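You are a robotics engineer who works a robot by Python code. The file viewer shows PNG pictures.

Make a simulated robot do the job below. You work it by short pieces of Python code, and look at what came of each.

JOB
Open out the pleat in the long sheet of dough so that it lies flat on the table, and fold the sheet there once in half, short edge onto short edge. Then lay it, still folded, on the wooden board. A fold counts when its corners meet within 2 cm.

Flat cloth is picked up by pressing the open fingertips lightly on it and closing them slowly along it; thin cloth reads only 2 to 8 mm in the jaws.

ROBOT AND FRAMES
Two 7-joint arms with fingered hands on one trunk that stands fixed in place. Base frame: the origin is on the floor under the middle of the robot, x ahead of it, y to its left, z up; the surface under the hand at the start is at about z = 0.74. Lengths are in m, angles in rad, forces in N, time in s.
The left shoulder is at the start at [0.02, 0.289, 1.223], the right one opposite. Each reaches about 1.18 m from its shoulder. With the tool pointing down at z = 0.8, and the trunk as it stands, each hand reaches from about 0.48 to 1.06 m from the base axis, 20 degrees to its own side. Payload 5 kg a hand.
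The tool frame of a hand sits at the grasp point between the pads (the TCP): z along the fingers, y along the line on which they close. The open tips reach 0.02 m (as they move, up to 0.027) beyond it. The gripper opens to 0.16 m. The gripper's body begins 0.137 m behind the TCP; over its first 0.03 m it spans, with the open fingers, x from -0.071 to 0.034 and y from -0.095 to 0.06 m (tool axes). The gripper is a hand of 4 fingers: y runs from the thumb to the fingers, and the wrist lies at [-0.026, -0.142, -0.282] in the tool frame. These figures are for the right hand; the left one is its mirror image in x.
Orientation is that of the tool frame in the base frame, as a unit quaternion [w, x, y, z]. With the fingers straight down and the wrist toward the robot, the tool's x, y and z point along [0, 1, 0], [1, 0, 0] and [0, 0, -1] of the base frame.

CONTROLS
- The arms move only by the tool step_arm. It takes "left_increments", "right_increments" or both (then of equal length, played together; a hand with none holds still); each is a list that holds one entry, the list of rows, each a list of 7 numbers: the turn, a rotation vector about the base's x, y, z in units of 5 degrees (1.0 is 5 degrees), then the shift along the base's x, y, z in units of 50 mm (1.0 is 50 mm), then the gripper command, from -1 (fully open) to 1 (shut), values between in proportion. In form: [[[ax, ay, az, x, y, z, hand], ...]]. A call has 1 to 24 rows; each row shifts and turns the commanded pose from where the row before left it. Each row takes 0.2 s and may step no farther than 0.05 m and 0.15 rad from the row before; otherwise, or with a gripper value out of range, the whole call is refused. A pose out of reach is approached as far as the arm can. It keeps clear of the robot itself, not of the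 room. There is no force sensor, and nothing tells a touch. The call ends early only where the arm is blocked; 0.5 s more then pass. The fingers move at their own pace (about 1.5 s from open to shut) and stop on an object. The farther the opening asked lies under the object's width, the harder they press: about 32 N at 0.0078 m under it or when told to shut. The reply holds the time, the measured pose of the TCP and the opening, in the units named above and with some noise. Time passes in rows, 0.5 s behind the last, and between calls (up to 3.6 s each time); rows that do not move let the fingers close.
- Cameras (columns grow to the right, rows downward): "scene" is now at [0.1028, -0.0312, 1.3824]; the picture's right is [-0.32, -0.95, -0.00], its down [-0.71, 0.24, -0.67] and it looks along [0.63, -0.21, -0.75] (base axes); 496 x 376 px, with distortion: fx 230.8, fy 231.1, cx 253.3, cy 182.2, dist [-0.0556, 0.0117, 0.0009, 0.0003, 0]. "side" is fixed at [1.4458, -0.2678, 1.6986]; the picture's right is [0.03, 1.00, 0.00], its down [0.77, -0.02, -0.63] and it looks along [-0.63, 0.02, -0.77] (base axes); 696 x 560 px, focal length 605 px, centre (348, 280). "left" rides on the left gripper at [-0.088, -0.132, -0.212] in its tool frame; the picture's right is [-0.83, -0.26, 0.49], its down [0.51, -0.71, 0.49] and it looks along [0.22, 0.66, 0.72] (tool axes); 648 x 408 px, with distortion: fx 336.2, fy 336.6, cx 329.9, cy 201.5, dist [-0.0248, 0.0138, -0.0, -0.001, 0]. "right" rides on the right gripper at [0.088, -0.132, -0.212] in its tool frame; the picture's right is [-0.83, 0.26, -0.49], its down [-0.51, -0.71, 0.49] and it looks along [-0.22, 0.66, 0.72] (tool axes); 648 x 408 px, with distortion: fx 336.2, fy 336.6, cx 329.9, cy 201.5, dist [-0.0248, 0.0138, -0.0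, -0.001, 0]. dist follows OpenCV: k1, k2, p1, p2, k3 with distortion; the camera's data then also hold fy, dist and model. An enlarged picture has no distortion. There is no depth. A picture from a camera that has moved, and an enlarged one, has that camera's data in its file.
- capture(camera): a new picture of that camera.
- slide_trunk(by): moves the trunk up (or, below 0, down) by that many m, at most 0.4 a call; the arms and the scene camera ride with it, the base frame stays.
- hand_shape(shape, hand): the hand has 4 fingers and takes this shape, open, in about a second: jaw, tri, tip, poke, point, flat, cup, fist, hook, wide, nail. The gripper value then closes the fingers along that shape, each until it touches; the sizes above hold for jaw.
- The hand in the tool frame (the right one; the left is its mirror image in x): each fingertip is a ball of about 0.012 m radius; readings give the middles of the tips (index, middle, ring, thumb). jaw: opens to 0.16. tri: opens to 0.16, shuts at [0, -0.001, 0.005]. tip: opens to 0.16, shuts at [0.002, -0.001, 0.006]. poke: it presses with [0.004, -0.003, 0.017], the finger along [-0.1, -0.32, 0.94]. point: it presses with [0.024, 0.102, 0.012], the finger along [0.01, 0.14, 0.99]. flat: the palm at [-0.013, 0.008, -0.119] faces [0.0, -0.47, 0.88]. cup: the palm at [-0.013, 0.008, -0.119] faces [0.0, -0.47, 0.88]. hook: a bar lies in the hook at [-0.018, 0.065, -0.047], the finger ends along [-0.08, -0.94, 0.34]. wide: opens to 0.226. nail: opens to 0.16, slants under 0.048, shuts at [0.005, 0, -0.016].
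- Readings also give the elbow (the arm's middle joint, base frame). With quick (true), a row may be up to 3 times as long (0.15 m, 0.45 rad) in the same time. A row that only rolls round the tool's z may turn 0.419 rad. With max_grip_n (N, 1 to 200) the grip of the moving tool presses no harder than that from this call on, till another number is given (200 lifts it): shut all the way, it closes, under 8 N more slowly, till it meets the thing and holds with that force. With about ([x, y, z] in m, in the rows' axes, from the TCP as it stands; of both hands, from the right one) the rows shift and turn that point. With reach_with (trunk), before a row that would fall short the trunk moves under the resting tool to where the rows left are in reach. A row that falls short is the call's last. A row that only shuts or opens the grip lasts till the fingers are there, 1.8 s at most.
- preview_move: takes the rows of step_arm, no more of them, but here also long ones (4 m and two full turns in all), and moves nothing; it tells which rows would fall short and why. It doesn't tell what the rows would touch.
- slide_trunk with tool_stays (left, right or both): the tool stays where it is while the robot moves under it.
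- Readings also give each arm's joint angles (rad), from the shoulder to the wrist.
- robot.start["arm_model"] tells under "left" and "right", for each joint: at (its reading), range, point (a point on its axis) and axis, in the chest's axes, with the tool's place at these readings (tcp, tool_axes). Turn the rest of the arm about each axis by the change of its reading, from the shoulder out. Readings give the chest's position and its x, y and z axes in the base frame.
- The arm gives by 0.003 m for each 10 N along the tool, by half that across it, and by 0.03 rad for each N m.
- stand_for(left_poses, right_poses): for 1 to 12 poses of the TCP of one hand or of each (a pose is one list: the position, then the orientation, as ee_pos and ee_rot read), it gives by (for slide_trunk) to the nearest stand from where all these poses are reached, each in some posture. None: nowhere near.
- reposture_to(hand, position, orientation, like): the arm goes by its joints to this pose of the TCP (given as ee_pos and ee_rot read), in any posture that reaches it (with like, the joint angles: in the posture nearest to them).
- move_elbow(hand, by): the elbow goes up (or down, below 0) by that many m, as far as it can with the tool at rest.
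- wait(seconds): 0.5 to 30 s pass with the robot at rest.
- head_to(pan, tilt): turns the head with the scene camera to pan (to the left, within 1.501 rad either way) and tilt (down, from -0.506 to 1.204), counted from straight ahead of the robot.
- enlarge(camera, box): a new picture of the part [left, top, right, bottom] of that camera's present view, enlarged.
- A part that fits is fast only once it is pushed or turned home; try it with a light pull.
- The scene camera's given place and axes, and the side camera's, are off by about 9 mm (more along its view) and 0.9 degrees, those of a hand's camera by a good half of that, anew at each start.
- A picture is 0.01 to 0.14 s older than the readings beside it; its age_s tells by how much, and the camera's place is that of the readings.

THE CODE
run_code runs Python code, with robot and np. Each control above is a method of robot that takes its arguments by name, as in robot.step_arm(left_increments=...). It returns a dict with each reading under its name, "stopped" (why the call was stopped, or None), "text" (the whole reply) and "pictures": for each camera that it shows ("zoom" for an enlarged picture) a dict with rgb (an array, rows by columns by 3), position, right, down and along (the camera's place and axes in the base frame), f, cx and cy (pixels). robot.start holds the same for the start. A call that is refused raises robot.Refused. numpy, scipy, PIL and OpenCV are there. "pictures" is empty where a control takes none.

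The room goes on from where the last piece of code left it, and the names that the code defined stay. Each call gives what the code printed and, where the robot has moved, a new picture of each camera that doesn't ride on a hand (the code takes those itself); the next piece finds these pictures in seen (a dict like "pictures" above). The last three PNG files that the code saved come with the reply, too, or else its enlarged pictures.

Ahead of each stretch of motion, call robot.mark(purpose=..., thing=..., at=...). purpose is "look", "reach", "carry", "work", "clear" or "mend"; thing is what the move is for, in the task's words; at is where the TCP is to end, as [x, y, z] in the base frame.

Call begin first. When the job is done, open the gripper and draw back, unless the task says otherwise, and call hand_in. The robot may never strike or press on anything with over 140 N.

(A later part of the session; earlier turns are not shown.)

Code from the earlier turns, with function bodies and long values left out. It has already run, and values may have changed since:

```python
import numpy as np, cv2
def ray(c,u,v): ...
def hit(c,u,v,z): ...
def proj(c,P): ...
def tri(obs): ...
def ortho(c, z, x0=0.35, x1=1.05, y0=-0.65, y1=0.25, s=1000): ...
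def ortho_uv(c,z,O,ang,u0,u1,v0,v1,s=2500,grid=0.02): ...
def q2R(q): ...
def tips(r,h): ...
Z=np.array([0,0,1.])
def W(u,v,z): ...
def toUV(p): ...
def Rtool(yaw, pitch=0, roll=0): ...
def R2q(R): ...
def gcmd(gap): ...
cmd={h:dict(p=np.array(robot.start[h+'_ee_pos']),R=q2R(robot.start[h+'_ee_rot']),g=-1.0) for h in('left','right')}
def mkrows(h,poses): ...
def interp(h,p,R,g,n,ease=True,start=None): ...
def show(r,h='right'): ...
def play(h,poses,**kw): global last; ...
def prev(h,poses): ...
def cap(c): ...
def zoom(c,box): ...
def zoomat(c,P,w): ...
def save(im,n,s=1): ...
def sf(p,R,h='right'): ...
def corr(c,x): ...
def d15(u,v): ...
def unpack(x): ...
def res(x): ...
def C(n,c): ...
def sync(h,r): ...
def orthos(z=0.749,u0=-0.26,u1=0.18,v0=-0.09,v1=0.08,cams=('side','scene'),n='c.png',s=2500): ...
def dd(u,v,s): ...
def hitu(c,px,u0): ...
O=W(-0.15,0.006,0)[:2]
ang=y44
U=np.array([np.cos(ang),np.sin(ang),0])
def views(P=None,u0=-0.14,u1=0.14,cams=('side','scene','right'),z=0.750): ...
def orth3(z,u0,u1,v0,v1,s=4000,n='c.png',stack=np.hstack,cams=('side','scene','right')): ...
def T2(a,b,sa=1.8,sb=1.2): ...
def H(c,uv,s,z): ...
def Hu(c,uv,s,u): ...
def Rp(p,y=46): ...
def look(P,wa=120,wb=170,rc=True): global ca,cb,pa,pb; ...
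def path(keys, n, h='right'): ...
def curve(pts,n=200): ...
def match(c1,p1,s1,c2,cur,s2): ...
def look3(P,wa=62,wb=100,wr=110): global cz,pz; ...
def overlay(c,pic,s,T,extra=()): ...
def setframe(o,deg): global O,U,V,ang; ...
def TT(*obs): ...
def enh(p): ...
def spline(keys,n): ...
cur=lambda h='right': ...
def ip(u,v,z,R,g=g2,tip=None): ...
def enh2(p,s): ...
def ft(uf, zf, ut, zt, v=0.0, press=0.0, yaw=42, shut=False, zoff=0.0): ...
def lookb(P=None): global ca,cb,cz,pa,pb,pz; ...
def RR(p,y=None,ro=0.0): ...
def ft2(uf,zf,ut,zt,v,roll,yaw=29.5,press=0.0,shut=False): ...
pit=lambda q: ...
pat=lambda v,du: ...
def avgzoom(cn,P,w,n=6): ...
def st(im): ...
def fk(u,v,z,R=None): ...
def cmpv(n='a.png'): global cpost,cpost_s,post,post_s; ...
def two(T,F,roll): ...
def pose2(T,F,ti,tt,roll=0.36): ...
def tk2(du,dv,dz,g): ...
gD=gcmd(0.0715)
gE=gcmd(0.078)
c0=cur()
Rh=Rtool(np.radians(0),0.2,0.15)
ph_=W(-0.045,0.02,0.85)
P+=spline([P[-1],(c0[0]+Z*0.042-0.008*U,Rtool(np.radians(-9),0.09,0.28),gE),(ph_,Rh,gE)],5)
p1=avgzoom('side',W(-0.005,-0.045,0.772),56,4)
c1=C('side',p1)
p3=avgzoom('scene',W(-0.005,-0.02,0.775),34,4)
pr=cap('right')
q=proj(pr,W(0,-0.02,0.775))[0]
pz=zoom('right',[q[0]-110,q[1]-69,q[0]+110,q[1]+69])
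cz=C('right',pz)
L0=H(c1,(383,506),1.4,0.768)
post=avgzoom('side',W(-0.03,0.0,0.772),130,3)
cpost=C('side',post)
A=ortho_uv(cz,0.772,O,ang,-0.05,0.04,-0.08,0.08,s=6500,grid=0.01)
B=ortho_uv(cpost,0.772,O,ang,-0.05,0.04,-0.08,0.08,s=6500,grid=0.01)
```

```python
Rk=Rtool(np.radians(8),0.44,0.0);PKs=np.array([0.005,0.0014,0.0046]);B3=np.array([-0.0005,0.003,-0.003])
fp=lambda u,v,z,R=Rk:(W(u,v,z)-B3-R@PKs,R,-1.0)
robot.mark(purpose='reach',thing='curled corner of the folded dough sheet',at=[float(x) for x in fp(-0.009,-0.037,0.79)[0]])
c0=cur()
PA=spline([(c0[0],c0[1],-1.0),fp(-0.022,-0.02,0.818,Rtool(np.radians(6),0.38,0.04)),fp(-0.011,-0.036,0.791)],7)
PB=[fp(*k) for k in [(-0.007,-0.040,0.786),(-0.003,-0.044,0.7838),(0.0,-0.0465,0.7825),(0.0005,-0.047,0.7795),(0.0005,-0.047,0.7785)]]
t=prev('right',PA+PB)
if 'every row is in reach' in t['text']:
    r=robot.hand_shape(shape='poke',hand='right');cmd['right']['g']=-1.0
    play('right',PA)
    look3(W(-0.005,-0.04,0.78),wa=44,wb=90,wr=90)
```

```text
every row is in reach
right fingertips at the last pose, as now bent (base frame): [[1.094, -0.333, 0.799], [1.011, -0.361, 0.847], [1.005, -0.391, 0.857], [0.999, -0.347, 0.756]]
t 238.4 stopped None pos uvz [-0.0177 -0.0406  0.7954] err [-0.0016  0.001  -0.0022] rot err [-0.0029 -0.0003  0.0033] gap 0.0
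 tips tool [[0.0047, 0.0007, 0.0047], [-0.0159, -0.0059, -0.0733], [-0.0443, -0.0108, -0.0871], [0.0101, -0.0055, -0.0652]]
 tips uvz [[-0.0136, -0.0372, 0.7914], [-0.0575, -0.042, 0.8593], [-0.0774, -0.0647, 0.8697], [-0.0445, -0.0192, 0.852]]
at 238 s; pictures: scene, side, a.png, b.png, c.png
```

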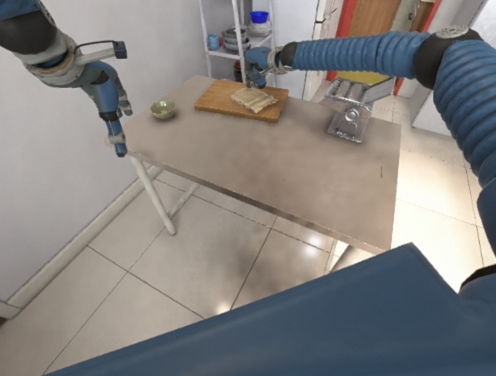

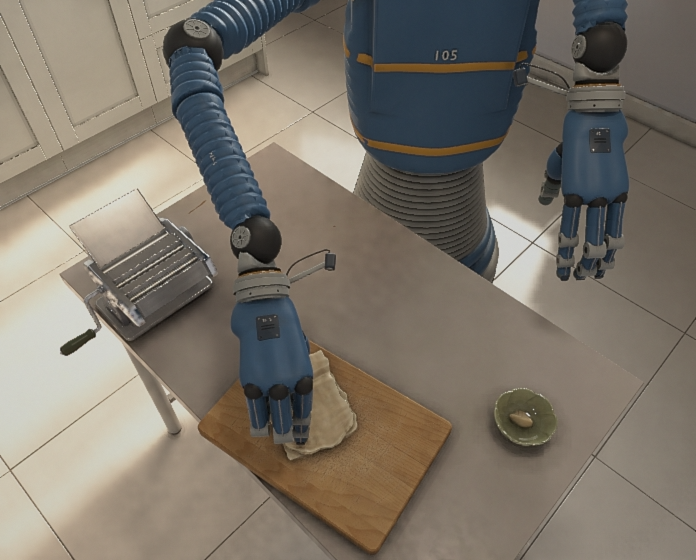

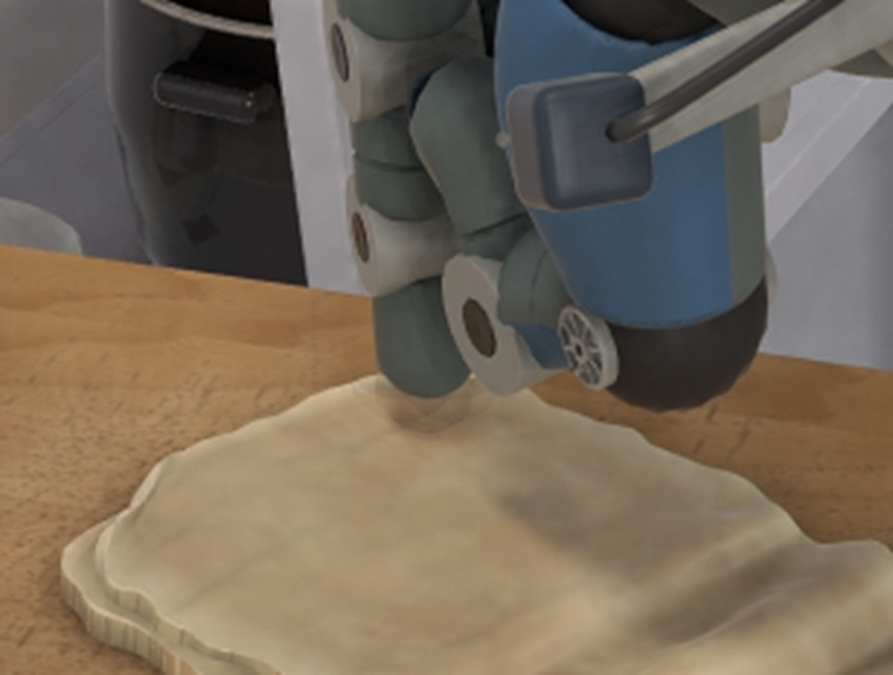

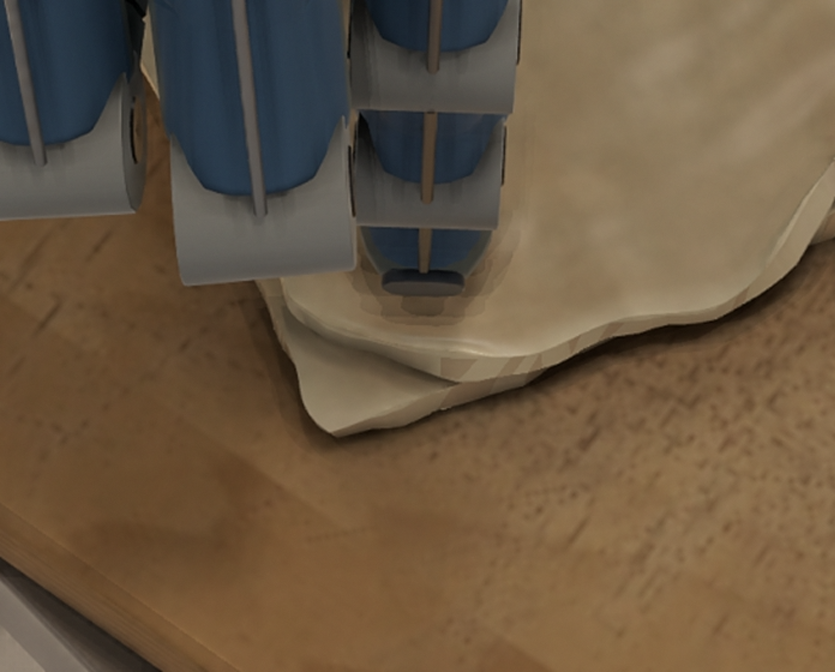

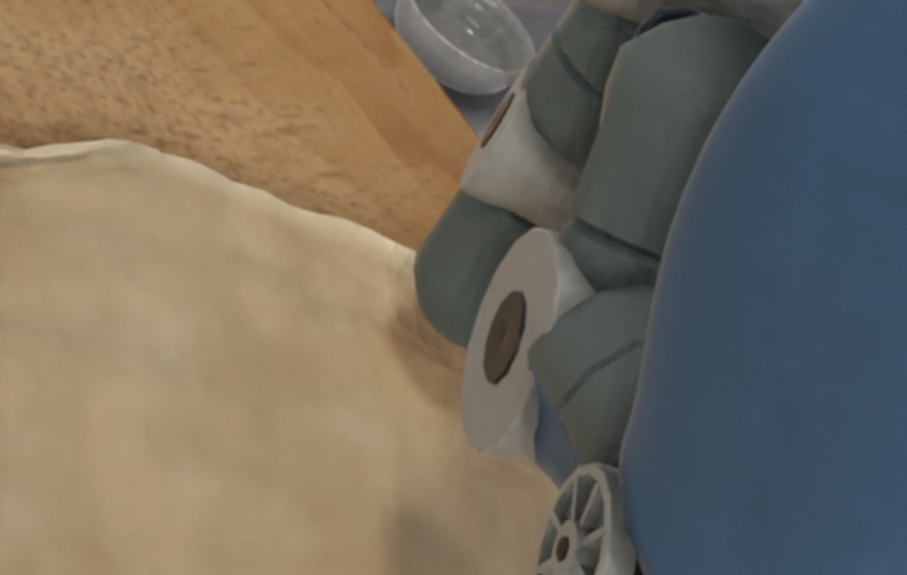

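```python
robot.mark(purpose='work',thing='curled corner of the folded dough sheet',at=[float(x) for x in fp(0.001,-0.046,0.779)[0]])
PB=[fp(*k) for k in [(-0.008,-0.0385,0.786),(-0.004,-0.042,0.7838),(-0.001,-0.0445,0.7825),(0.001,-0.046,0.781),(0.001,-0.046,0.7785),(0.001,-0.046,0.778),(0.001,-0.046,0.778)]]
play('right',PB)
look3(W(-0.005,-0.04,0.78),wa=44,wb=90,wr=90)
```

```text
t 240.4 stopped None pos uvz [-0.0046 -0.0491  0.7846] err [-0.0013  0.0029  0.    ] rot err [-0.0005 -0.0004  0.0053] gap 0.0
 tips tool [[0.0046, 0.0005, 0.0054], [-0.0159, -0.0059, -0.0733], [-0.0443, -0.0108, -0.0871], [0.0101, -0.0055, -0.0652]]
 tips uvz [[-0.0004, -0.0458, 0.7799], [-0.0445, -0.0507, 0.8484], [-0.0643, -0.0734, 0.8588], [-0.0315, -0.0278, 0.8412]]
at 240 s; pictures: scene, side, a.png, b.png, c.png
```

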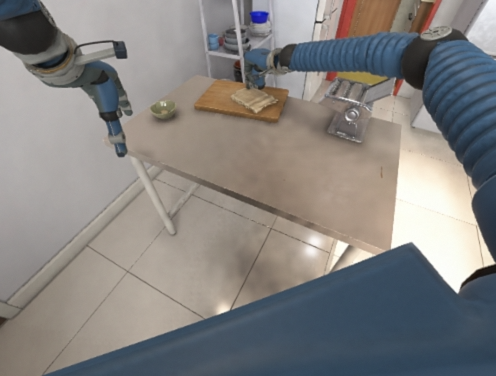

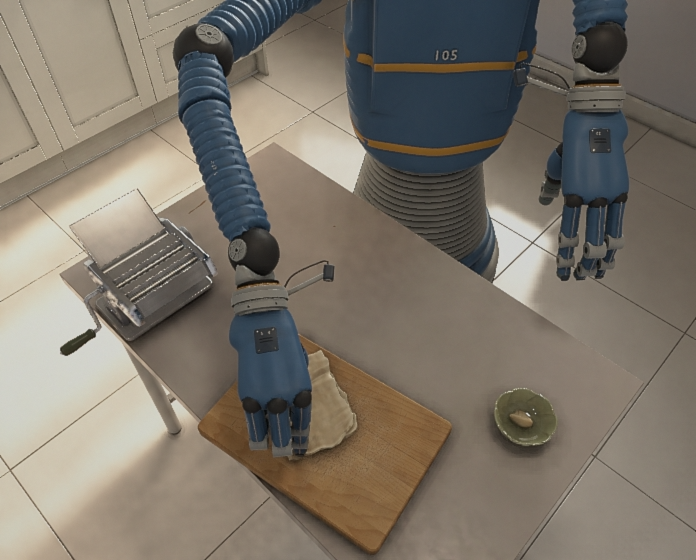

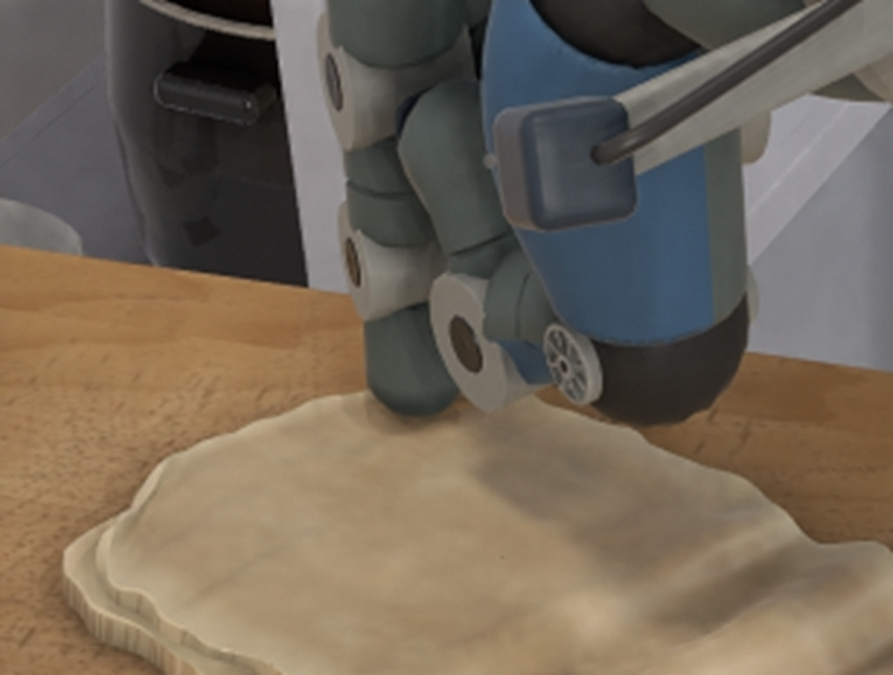

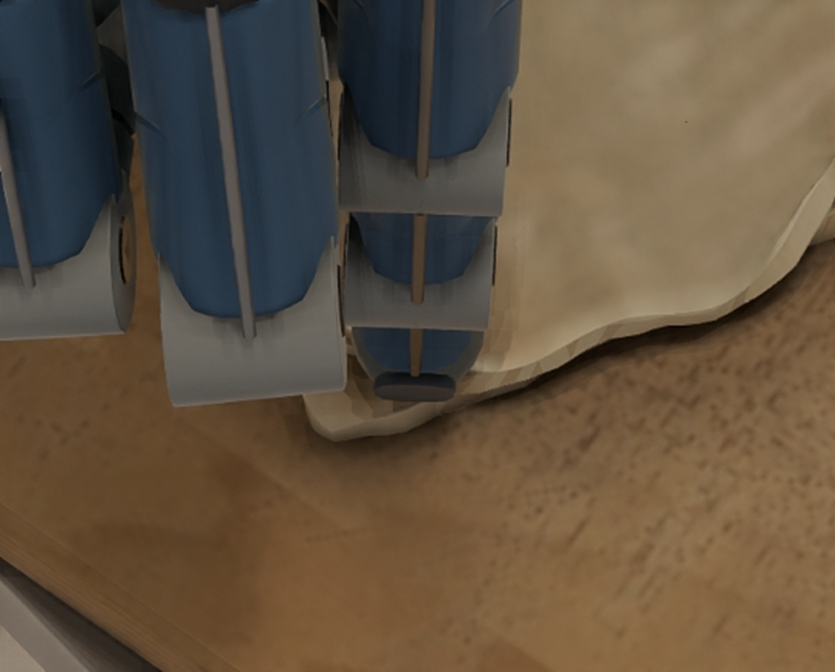

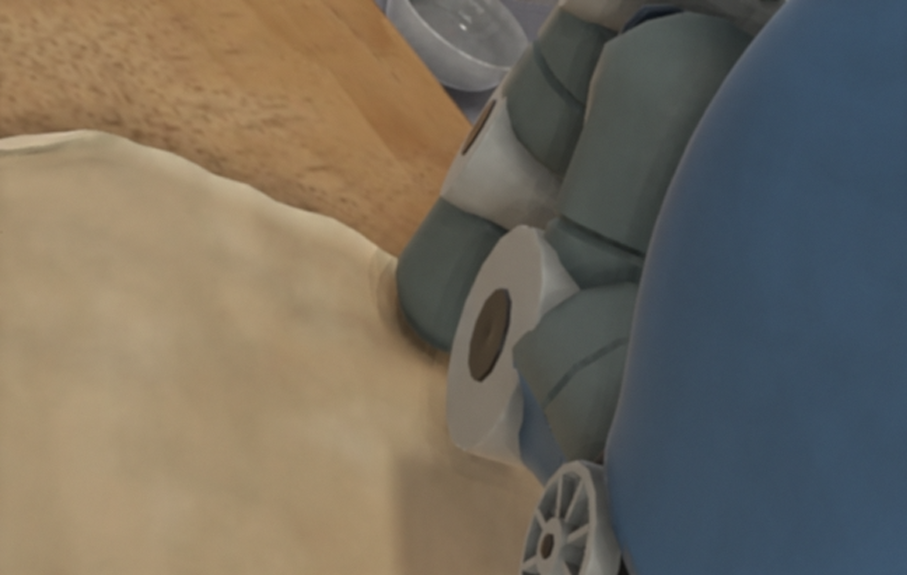

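```python
c0=cur()
play('right',[(c0[0],c0[1],-1.0)]*6)
pend=np.array([0.80,-0.30,0.93]);Rend=Rtool(np.radians(5),0.1,0.0)
robot.mark(purpose='clear',thing='folded dough sheet on the wooden board',at=[float(x) for x in pend])
P=[(c0[0]+Z*0.006,c0[1],-1.0),(c0[0]+Z*0.018,c0[1],-1.0)]
P+=spline([P[-1],(c0[0]+np.array([-0.025,0.004,0.06]),Rtool(np.radians(8),0.40,0),-1.0),(c0[0]+np.array([-0.12,0.02,0.118]),Rtool(np.radians(6),0.25,0),-1.0),(pend,Rend,-1.0)],10)
t=prev('right',P)
if 'every row is in reach' in t['text']:
    play('right',P)
p1=avgzoom('side',W(-0.005,-0.045,0.772),56,4);c1=C('side',p1);save(st(p1['rgb']),'b.png',1.4)
post=avgzoom('side',W(-0.07,0.0,0.772),200,3);cpost=C('side',post)
save(ortho_uv(cpost,0.771,O,ang,-0.2,0.05,-0.1,0.11,s=4400),'a.png')
p3=avgzoom('scene',W(-0.07,0.0,0.775),70,3);c3=C('scene',p3);save(p3,'c.png',2.0)
```

```text
t 241.8 stopped None pos uvz [-0.0048 -0.0509  0.7848] err [-0.0006  0.0012  0.0002] rot err [-0.0017  0.0012  0.0036] gap 0.0
 tips tool [[0.0074, -0.0078, 0.0001], [-0.0159, -0.0059, -0.0733], [-0.0443, -0.0108, -0.0871], [0.0101, -0.0055, -0.0652]]
 tips uvz [[-0.0087, -0.0415, 0.7814], [-0.0446, -0.0524, 0.8487], [-0.0645, -0.0751, 0.8591], [-0.0316, -0.0296, 0.8415]]
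every row is in reach
right fingertips at the last pose, as now bent (base frame): [[0.79, -0.291, 0.926], [0.787, -0.314, 1.0], [0.783, -0.343, 1.014], [0.786, -0.288, 0.992]]
t 245.0 stopped None pos uvz [-0.201   0.1088  0.9289] err [-0.0033  0.0017 -0.0011] rot err [-0.0057 -0.0036  0.0017] gap 0.0
 tips tool [[0.0048, 0.0018, 0.0054], [-0.0159, -0.0059, -0.0733], [-0.0443, -0.0108, -0.0871], [0.0101, -0.0055, -0.0652]]
 tips uvz [[-0.1969, 0.1122, 0.9237], [-0.2196, 0.1002, 1.0013], [-0.2371, 0.0771, 1.0147], [-0.2078, 0.1234, 0.9931]]
at 245 s; pictures: scene, side, b.png, a.png, c.png
```

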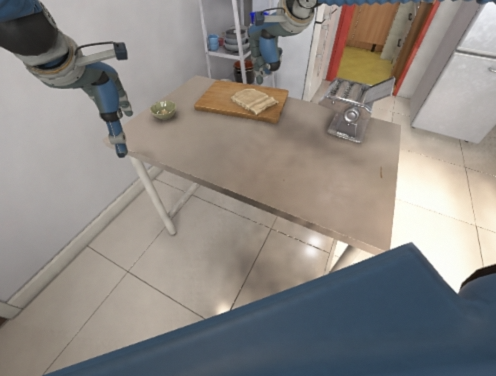

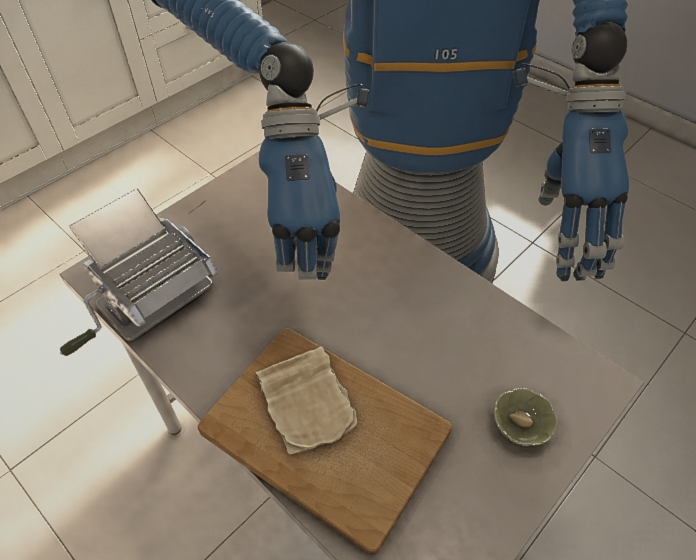

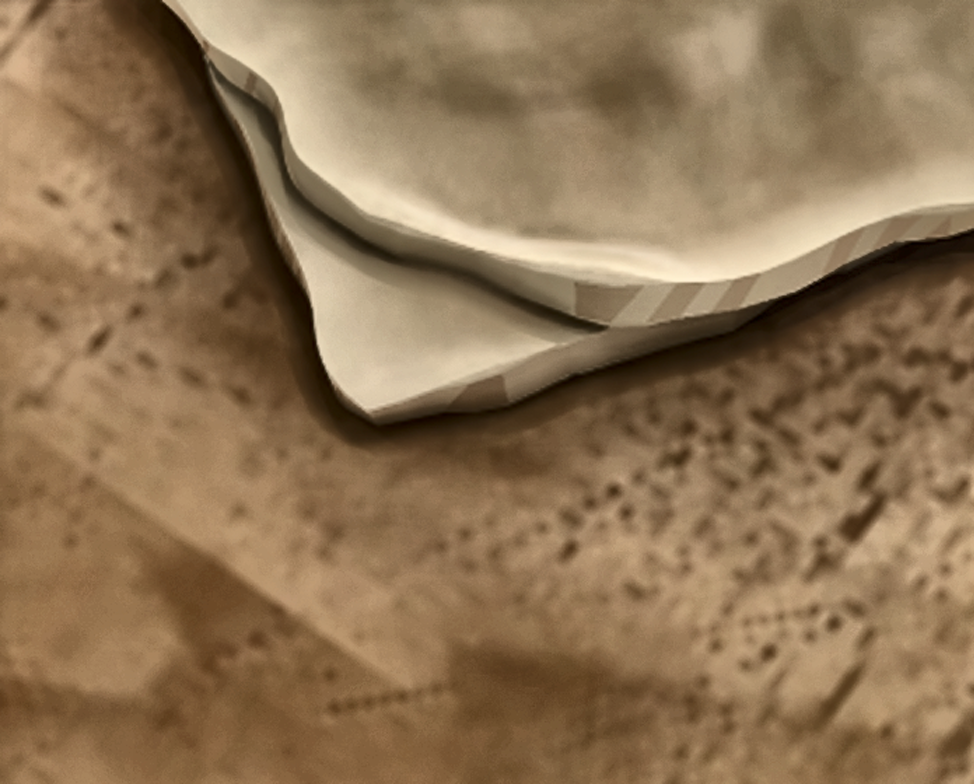

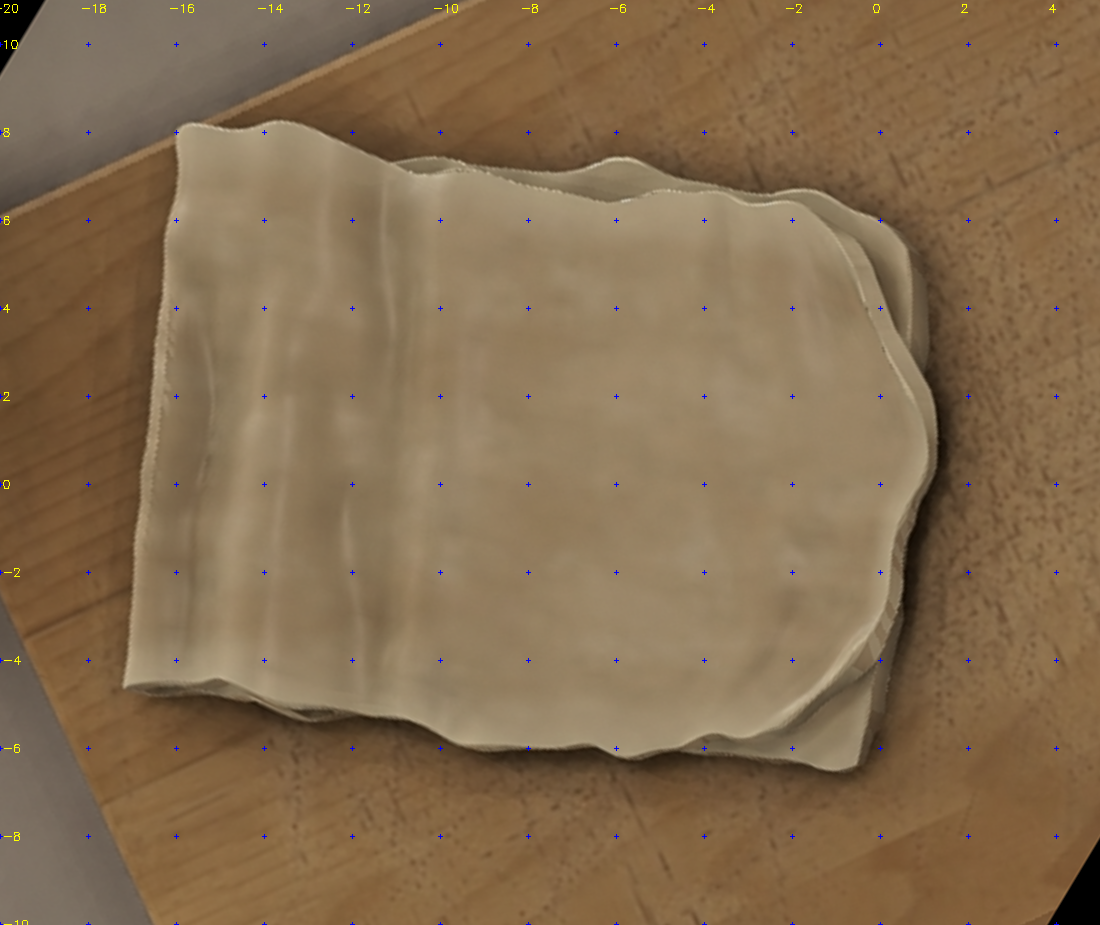

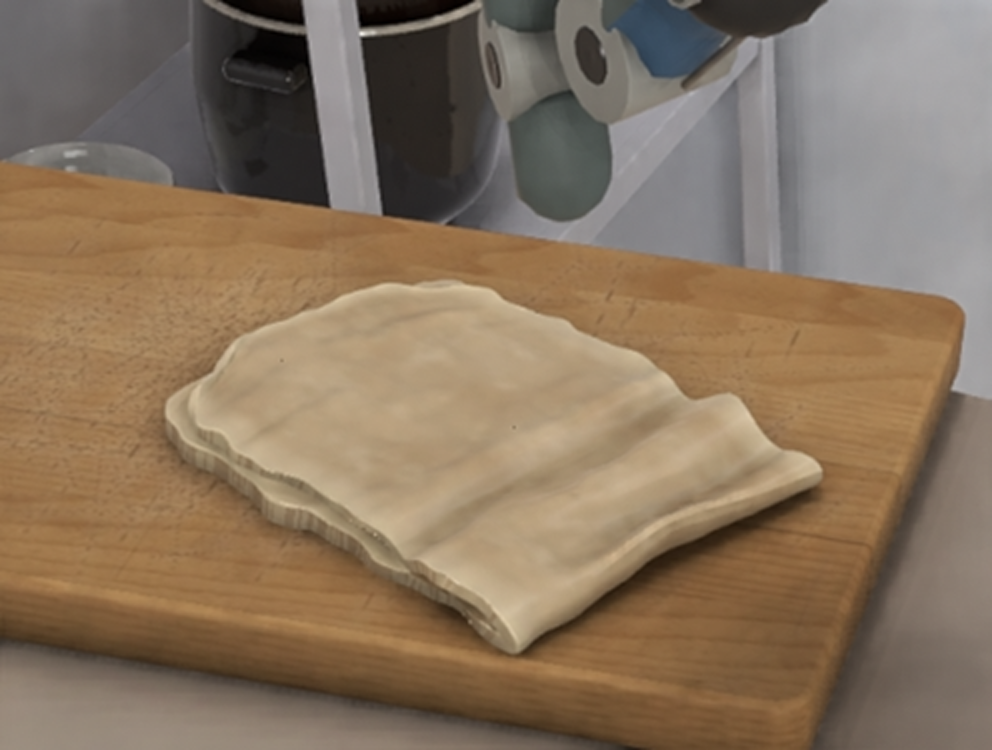

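```python
L0=H(c1,(373,415),1.4,0.768);print('lower',L0)
for px,z in [((300,175),0.772),((350,220),0.772),((400,245),0.773),((450,258),0.7735),((500,278),0.7745),((560,297),0.7755),((620,305),0.776)]:
    p=H(c1,px,1.4,z);d=p-L0;print(px,p,np.round(d*1000,1),'2D %.1f 3D %.1f'%(np.hypot(d[0],d[1])*1000,np.linalg.norm(d)*1000))
pa=avgzoom('scene',W(-0.155,0.078,0.772),26,3);ca=C('scene',pa);save(st(pa['rgb']),'a.png',1.8)
pb=avgzoom('side',W(-0.155,0.078,0.772),50,3);cb=C('side',pb);save(st(pb['rgb']),'b.png',1.2)
p3=avgzoom('scene',W(-0.01,-0.045,0.775),20,4);c3=C('scene',p3);save(st(p3['rgb']),'c.png',2.0)
```

```text
lower [-0.0056 -0.0629  0.768 ]
(300, 175) [-0.0284 -0.0584  0.772 ] [-22.8   4.5   4. ] 2D 23.2 3D 23.6
(350, 220) [-0.022  -0.0564  0.772 ] [-16.4   6.5   4. ] 2D 17.6 3D 18.1
(400, 245) [-0.017  -0.0537  0.773 ] [-11.4   9.2   5. ] 2D 14.6 3D 15.5
(450, 258) [-0.0132 -0.0504  0.7735] [-7.6 12.5  5.5] 2D 14.6 3D 15.6
(500, 278) [-0.0086 -0.0475  0.7745] [-3.  15.4  6.5] 2D 15.7 3D 17.0
(560, 297) [-0.0037 -0.0437  0.7755] [ 1.9 19.2  7.5] 2D 19.3 3D 20.7
(620, 305) [ 0.0001 -0.0394  0.776 ] [ 5.7 23.5  8. ] 2D 24.2 3D 25.5
at 245 s; pictures: a.png, b.png, c.png
```

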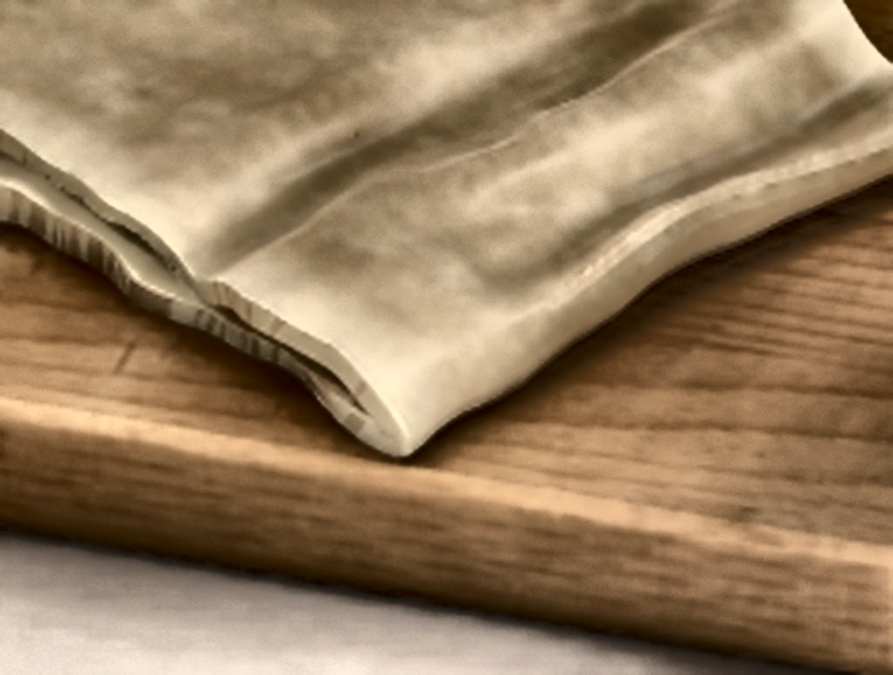

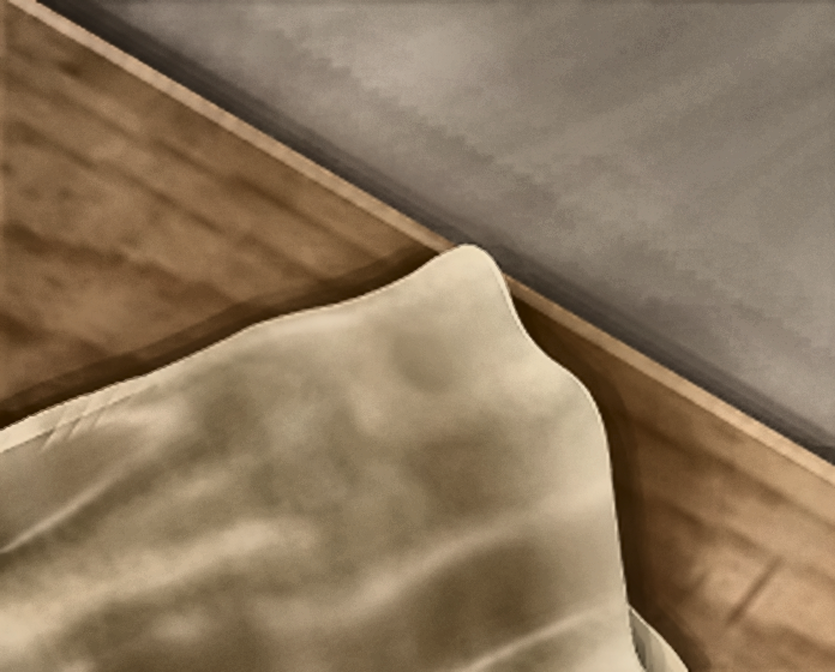

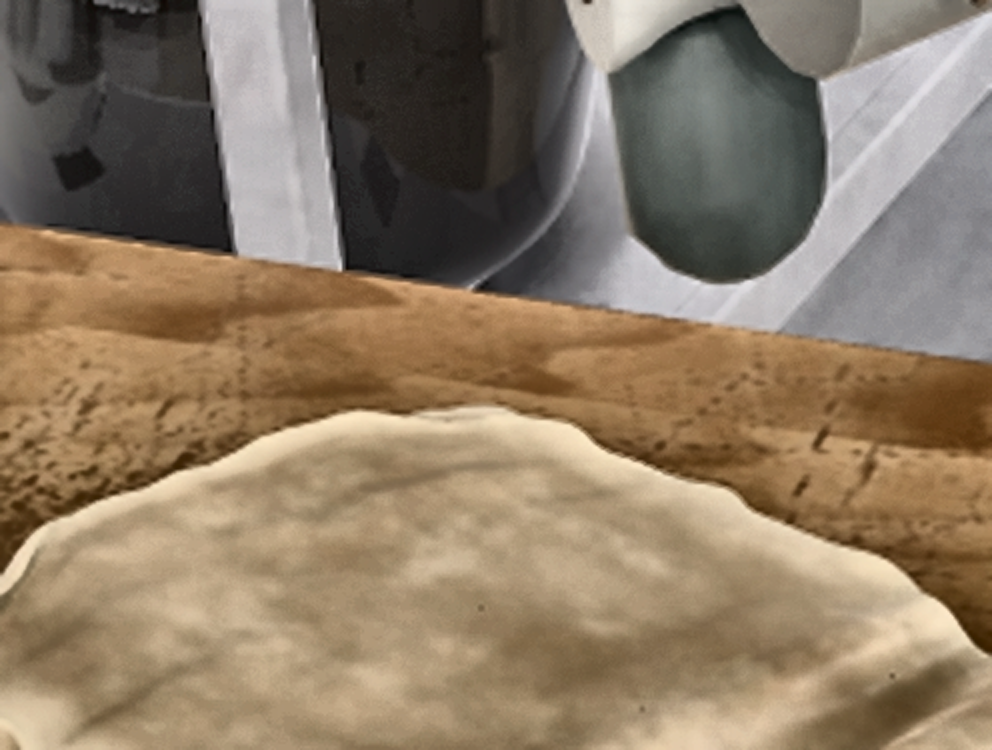

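```python
Rk=Rtool(np.radians(10),0.44,0.0);B3=np.array([-0.001,0.002,-0.0025])
fp=lambda u,v,z,R=None:(W(u,v,z)-B3-(Rk if R is None else R)@PKs,Rk if R is None else R,-1.0)
c0=cur()
PA=spline([c0,fp(-0.10,0.045,0.865,Rtool(np.radians(8),0.32,0)),fp(-0.036,0.008,0.812),fp(-0.024,0.004,0.791)],10)
PB=[fp(-0.0225,0.004,0.784),fp(-0.022,0.004,0.7795)]
ss=[0.05,0.15,0.29,0.44,0.59,0.74,0.87,0.96,1.0]
PB+=[fp(-0.022+0.040*s,0.004-0.003*s,0.7785) for s in ss]
PB+=[fp(0.018,0.001,0.785),fp(0.018,0.001,0.797)]
t=prev('right',PA+PB)
if 'every row is in reach' in t['text']:
    robot.mark(purpose='reach',thing='folded dough sheet',at=[float(x) for x in PA[-1][0]])
    play('right',PA)
    robot.mark(purpose='mend',thing='folded dough sheet, to the middle of the wooden board',at=[float(x) for x in PB[-3][0]])
    play('right',PB)
look3(W(-0.04,0.0,0.775),wa=80,wb=220,wr=200)
```

```text
every row is in reach
right fingertips at the last pose, as now bent (base frame): [[1.041, -0.283, 0.797], [1.004, -0.311, 0.864], [0.999, -0.341, 0.875], [1.004, -0.284, 0.858]]
t 248.1 stopped None pos uvz [-0.0269  0.0022  0.7947] err [-0.0004  0.0045 -0.0024] rot err [-0.0037  0.0031  0.0032] gap 0.0
 tips tool [[0.0048, 0.0018, 0.0054], [-0.0159, -0.0059, -0.0733], [-0.0443, -0.0108, -0.0871], [0.0101, -0.0055, -0.0652]]
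 tips uvz [[-0.0216, 0.0055, 0.7906], [-0.0664, -0.0006, 0.8587], [-0.0855, -0.0239, 0.8692], [-0.0542, 0.0227, 0.8514]]
t 251.2 stopped None pos uvz [ 0.0146 -0.0017  0.8003] err [-0.0003  0.0034 -0.0028] rot err [-0.0035  0.0004  0.0031] gap 0.0
 tips tool [[0.0045, 0.0007, 0.0052], [-0.0159, -0.0059, -0.0733], [-0.0443, -0.0108, -0.0871], [0.0101, -0.0055, -0.0652]]
 tips uvz [[0.0188, 0.0016, 0.7959], [-0.025, -0.0045, 0.8642], [-0.0441, -0.0278, 0.8747], [-0.0128, 0.0188, 0.8569]]
at 251 s; pictures: scene, side, a.png, b.png, c.png
```

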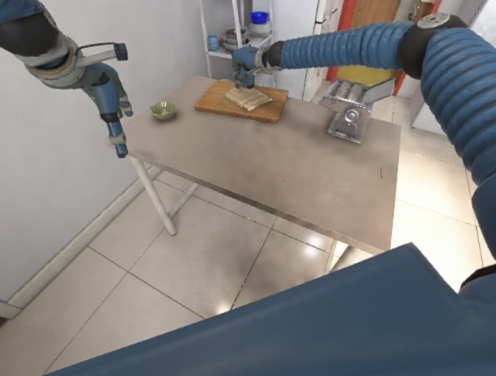

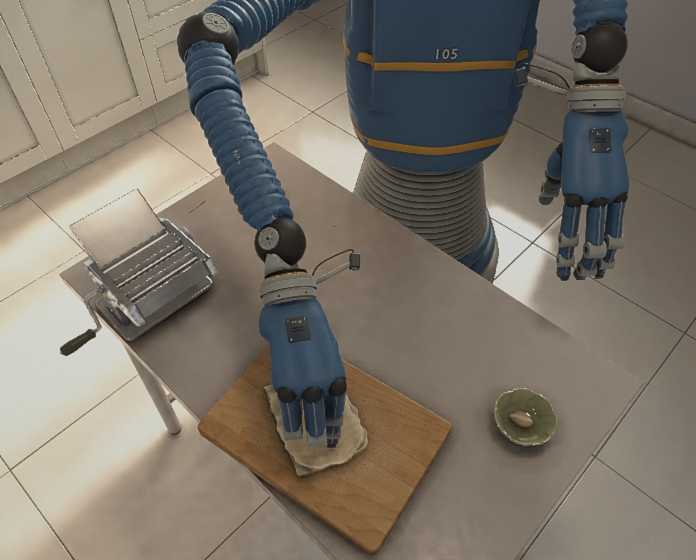

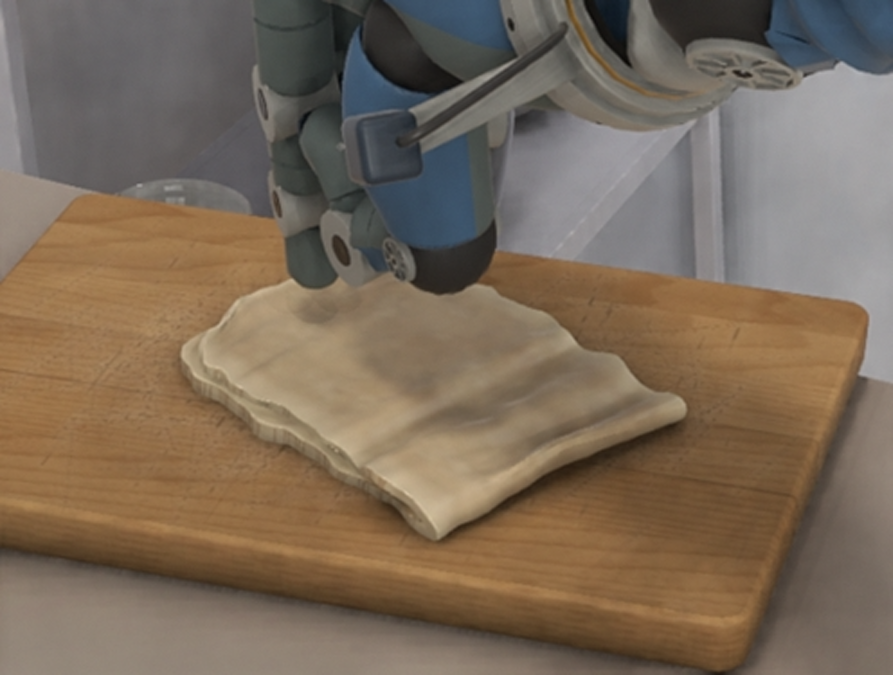

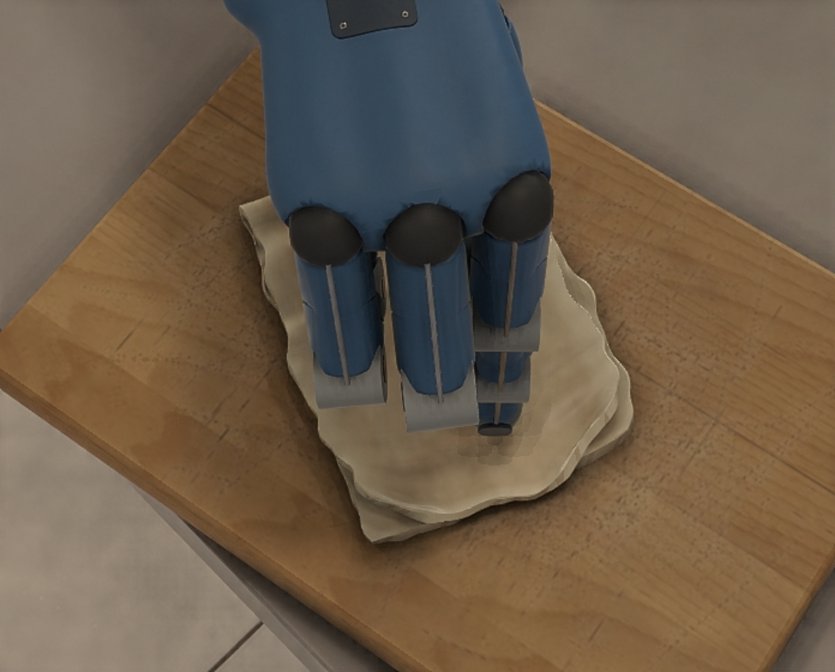

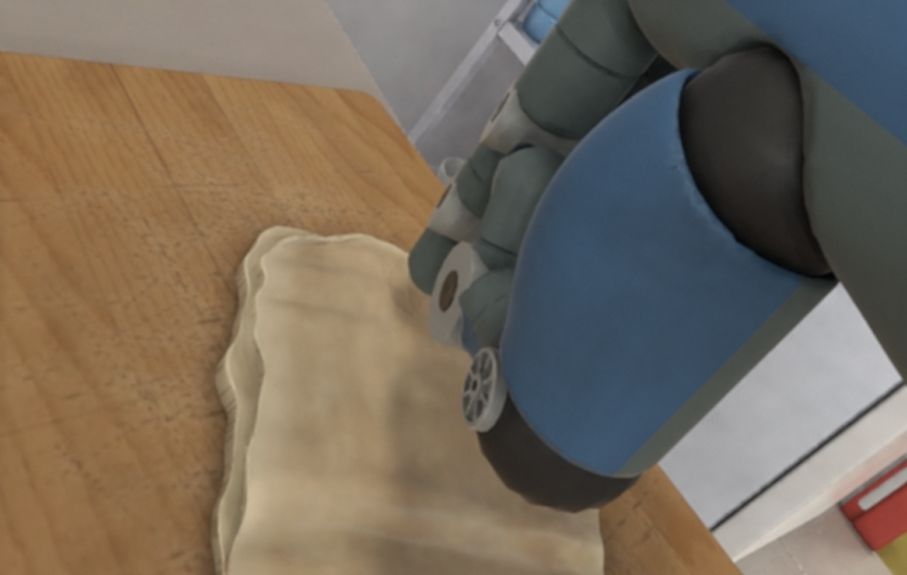

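```python
p1=avgzoom('side',W(0.035,-0.048,0.772),56,4);c1=C('side',p1);save(st(p1['rgb']),'b.png',1.4)
p2=avgzoom('side',W(0.042,0.045,0.772),56,4);c2=C('side',p2);save(st(p2['rgb']),'c.png',1.4)
post=avgzoom('side',W(0.02,0.0,0.772),125,3);cpost=C('side',post)
save(ortho_uv(cpost,0.772,O,ang,-0.02,0.07,-0.085,0.08,s=6000,grid=0.01),'a.png')
```

```text
at 251 s; pictures: b.png, c.png, a.png
```

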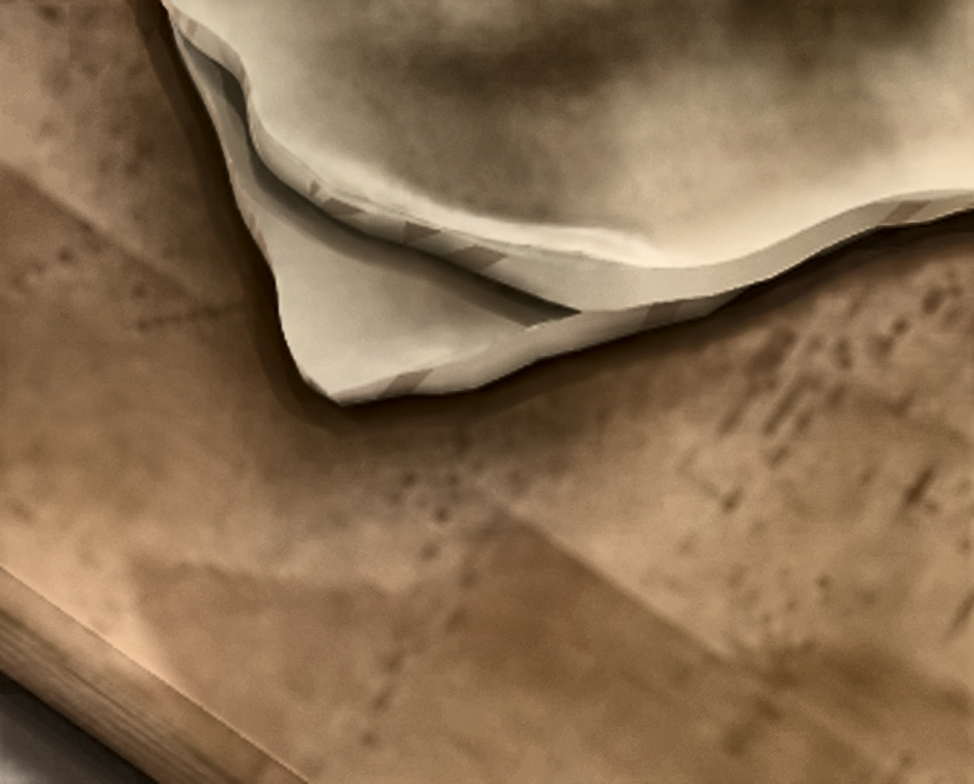

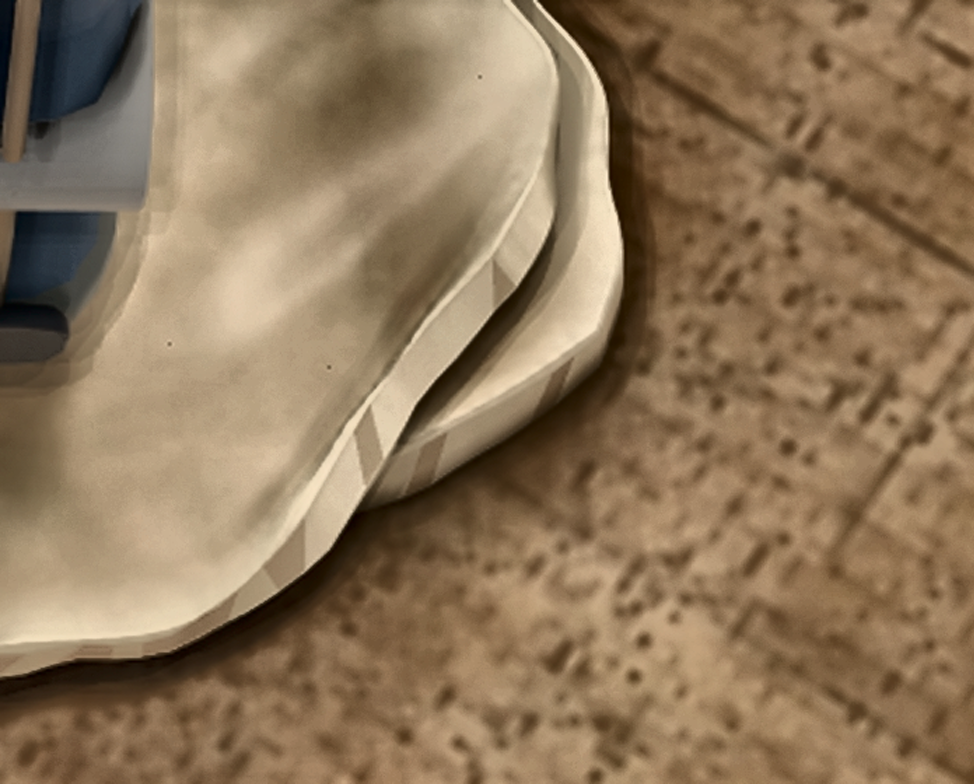

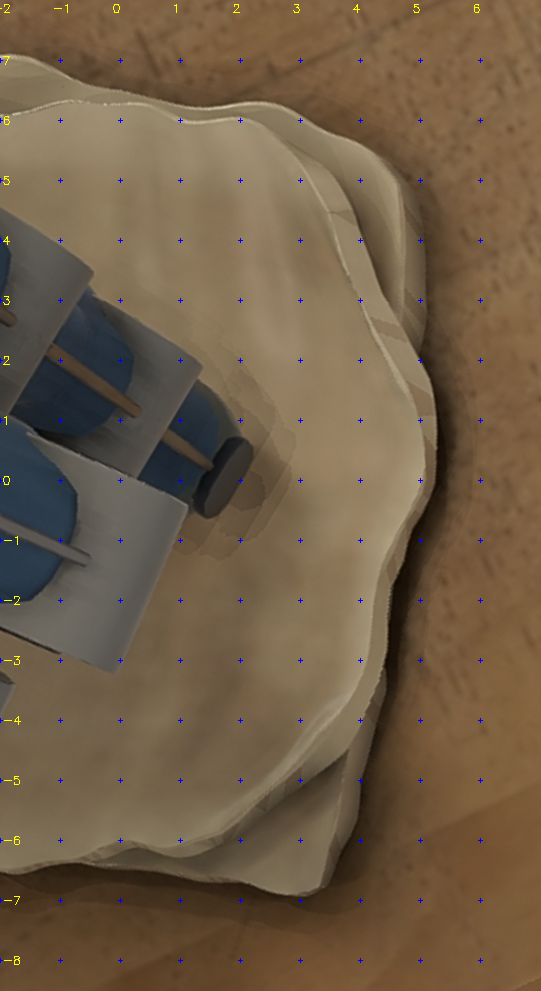

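```python
L0=H(c1,(340,400),1.4,0.768)
for px,z in [((370,222),0.773),((420,240),0.7735),((470,258),0.7745),((520,275),0.775)]:
    d=H(c1,px,1.4,z)-L0;print('right corner',px,np.round(d*1000,1),'2D %.1f 3D %.1f'%(np.hypot(d[0],d[1])*1000,np.linalg.norm(d)*1000))
L1=H(c2,(603,340),1.4,0.769)
for px,z in [((543,200),0.774),((505,275),0.774)]:
    d=H(c2,px,1.4,z)-L1;print('left corner',px,np.round(d*1000,1),'2D %.1f 3D %.1f'%(np.hypot(d[0],d[1])*1000,np.linalg.norm(d)*1000))
c0=cur();pend=np.array([0.78,-0.29,0.94])
robot.mark(purpose='clear',thing='folded dough sheet on the wooden board',at=[float(x) for x in pend])
P=spline([c0,(c0[0]+np.array([-0.025,0.0,0.05]),Rtool(np.radians(9),0.40,0),-1.0),(c0[0]+np.array([-0.13,0.0,0.112]),Rtool(np.radians(6),0.25,0),-1.0),(pend,Rend,-1.0)],10)
t=prev('right',P)
if 'every row is in reach' in t['text']:
    play('right',P)
    r=robot.hand_shape(shape='jaw',hand='right');last=r;show(r)
post=avgzoom('side',W(-0.03,0.01,0.772),290,3);cpost=C('side',post)
save(ortho_uv(cpost,0.771,O,ang,-0.17,0.1,-0.125,0.13,s=3600),'a.png')
save(np.hstack([cv2.resize(np.ascontiguousarray(robot.start['pictures']['side']['rgb']),(696,560)),cap('side')['rgb']]),'b.png')
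p3=avgzoom('scene',W(-0.03,0.0,0.775),100,3);save(p3,'c.png',2.0)
```

```text
right corner (370, 222) [-11.3   9.6   5. ] 2D 14.8 3D 15.6
right corner (420, 240) [-7.3 12.6  5.5] 2D 14.6 3D 15.6
right corner (470, 258) [-3.1 15.6  6.5] 2D 15.9 3D 17.2
right corner (520, 275) [ 0.9 18.6  7. ] 2D 18.6 3D 19.9
left corner (543, 200) [-12.8   1.3   5. ] 2D 12.9 3D 13.8
left corner (505, 275) [-8.3 -5.8  5. ] 2D 10.1 3D 11.3
every row is in reach
right fingertips at the last pose, as now bent (base frame): [[0.78, -0.282, 0.933], [0.767, -0.304, 1.01], [0.763, -0.333, 1.023], [0.766, -0.278, 1.002]]
t 254.0 stopped None pos uvz [-0.2105  0.1274  0.9365] err [-0.0007  0.0033 -0.0035] rot err [-0.0045 -0.0022  0.0046] gap 0.0
 tips tool [[0.0045, 0.0007, 0.0052], [-0.0159, -0.0059, -0.0733], [-0.0443, -0.0108, -0.0871], [0.0106, -0.0059, -0.065]]
 tips uvz [[-0.2075, 0.131, 0.9314], [-0.229, 0.1187, 1.0089], [-0.2463, 0.0955, 1.0223], [-0.2174, 0.1425, 1.0005]]
t 254.9 stopped None pos uvz [-0.2105  0.1275  0.9366] err [-0.0008  0.0033 -0.0034] rot err [-0.0017 -0.002   0.0047] gap 0.1487
 tips tool [[0.0102, 0.0826, 0.0078], [-0.0195, 0.0883, 0.0076], [-0.0477, 0.079, 0.003], [-0.0003, -0.0888, 0.0038]]
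 tips uvz [[-0.1307, 0.1027, 0.9372], [-0.1377, 0.0733, 0.9381], [-0.1582, 0.0516, 0.9417], [-0.2909, 0.1633, 0.9238]]
at 258 s; pictures: scene, side, a.png, b.png, c.png
```

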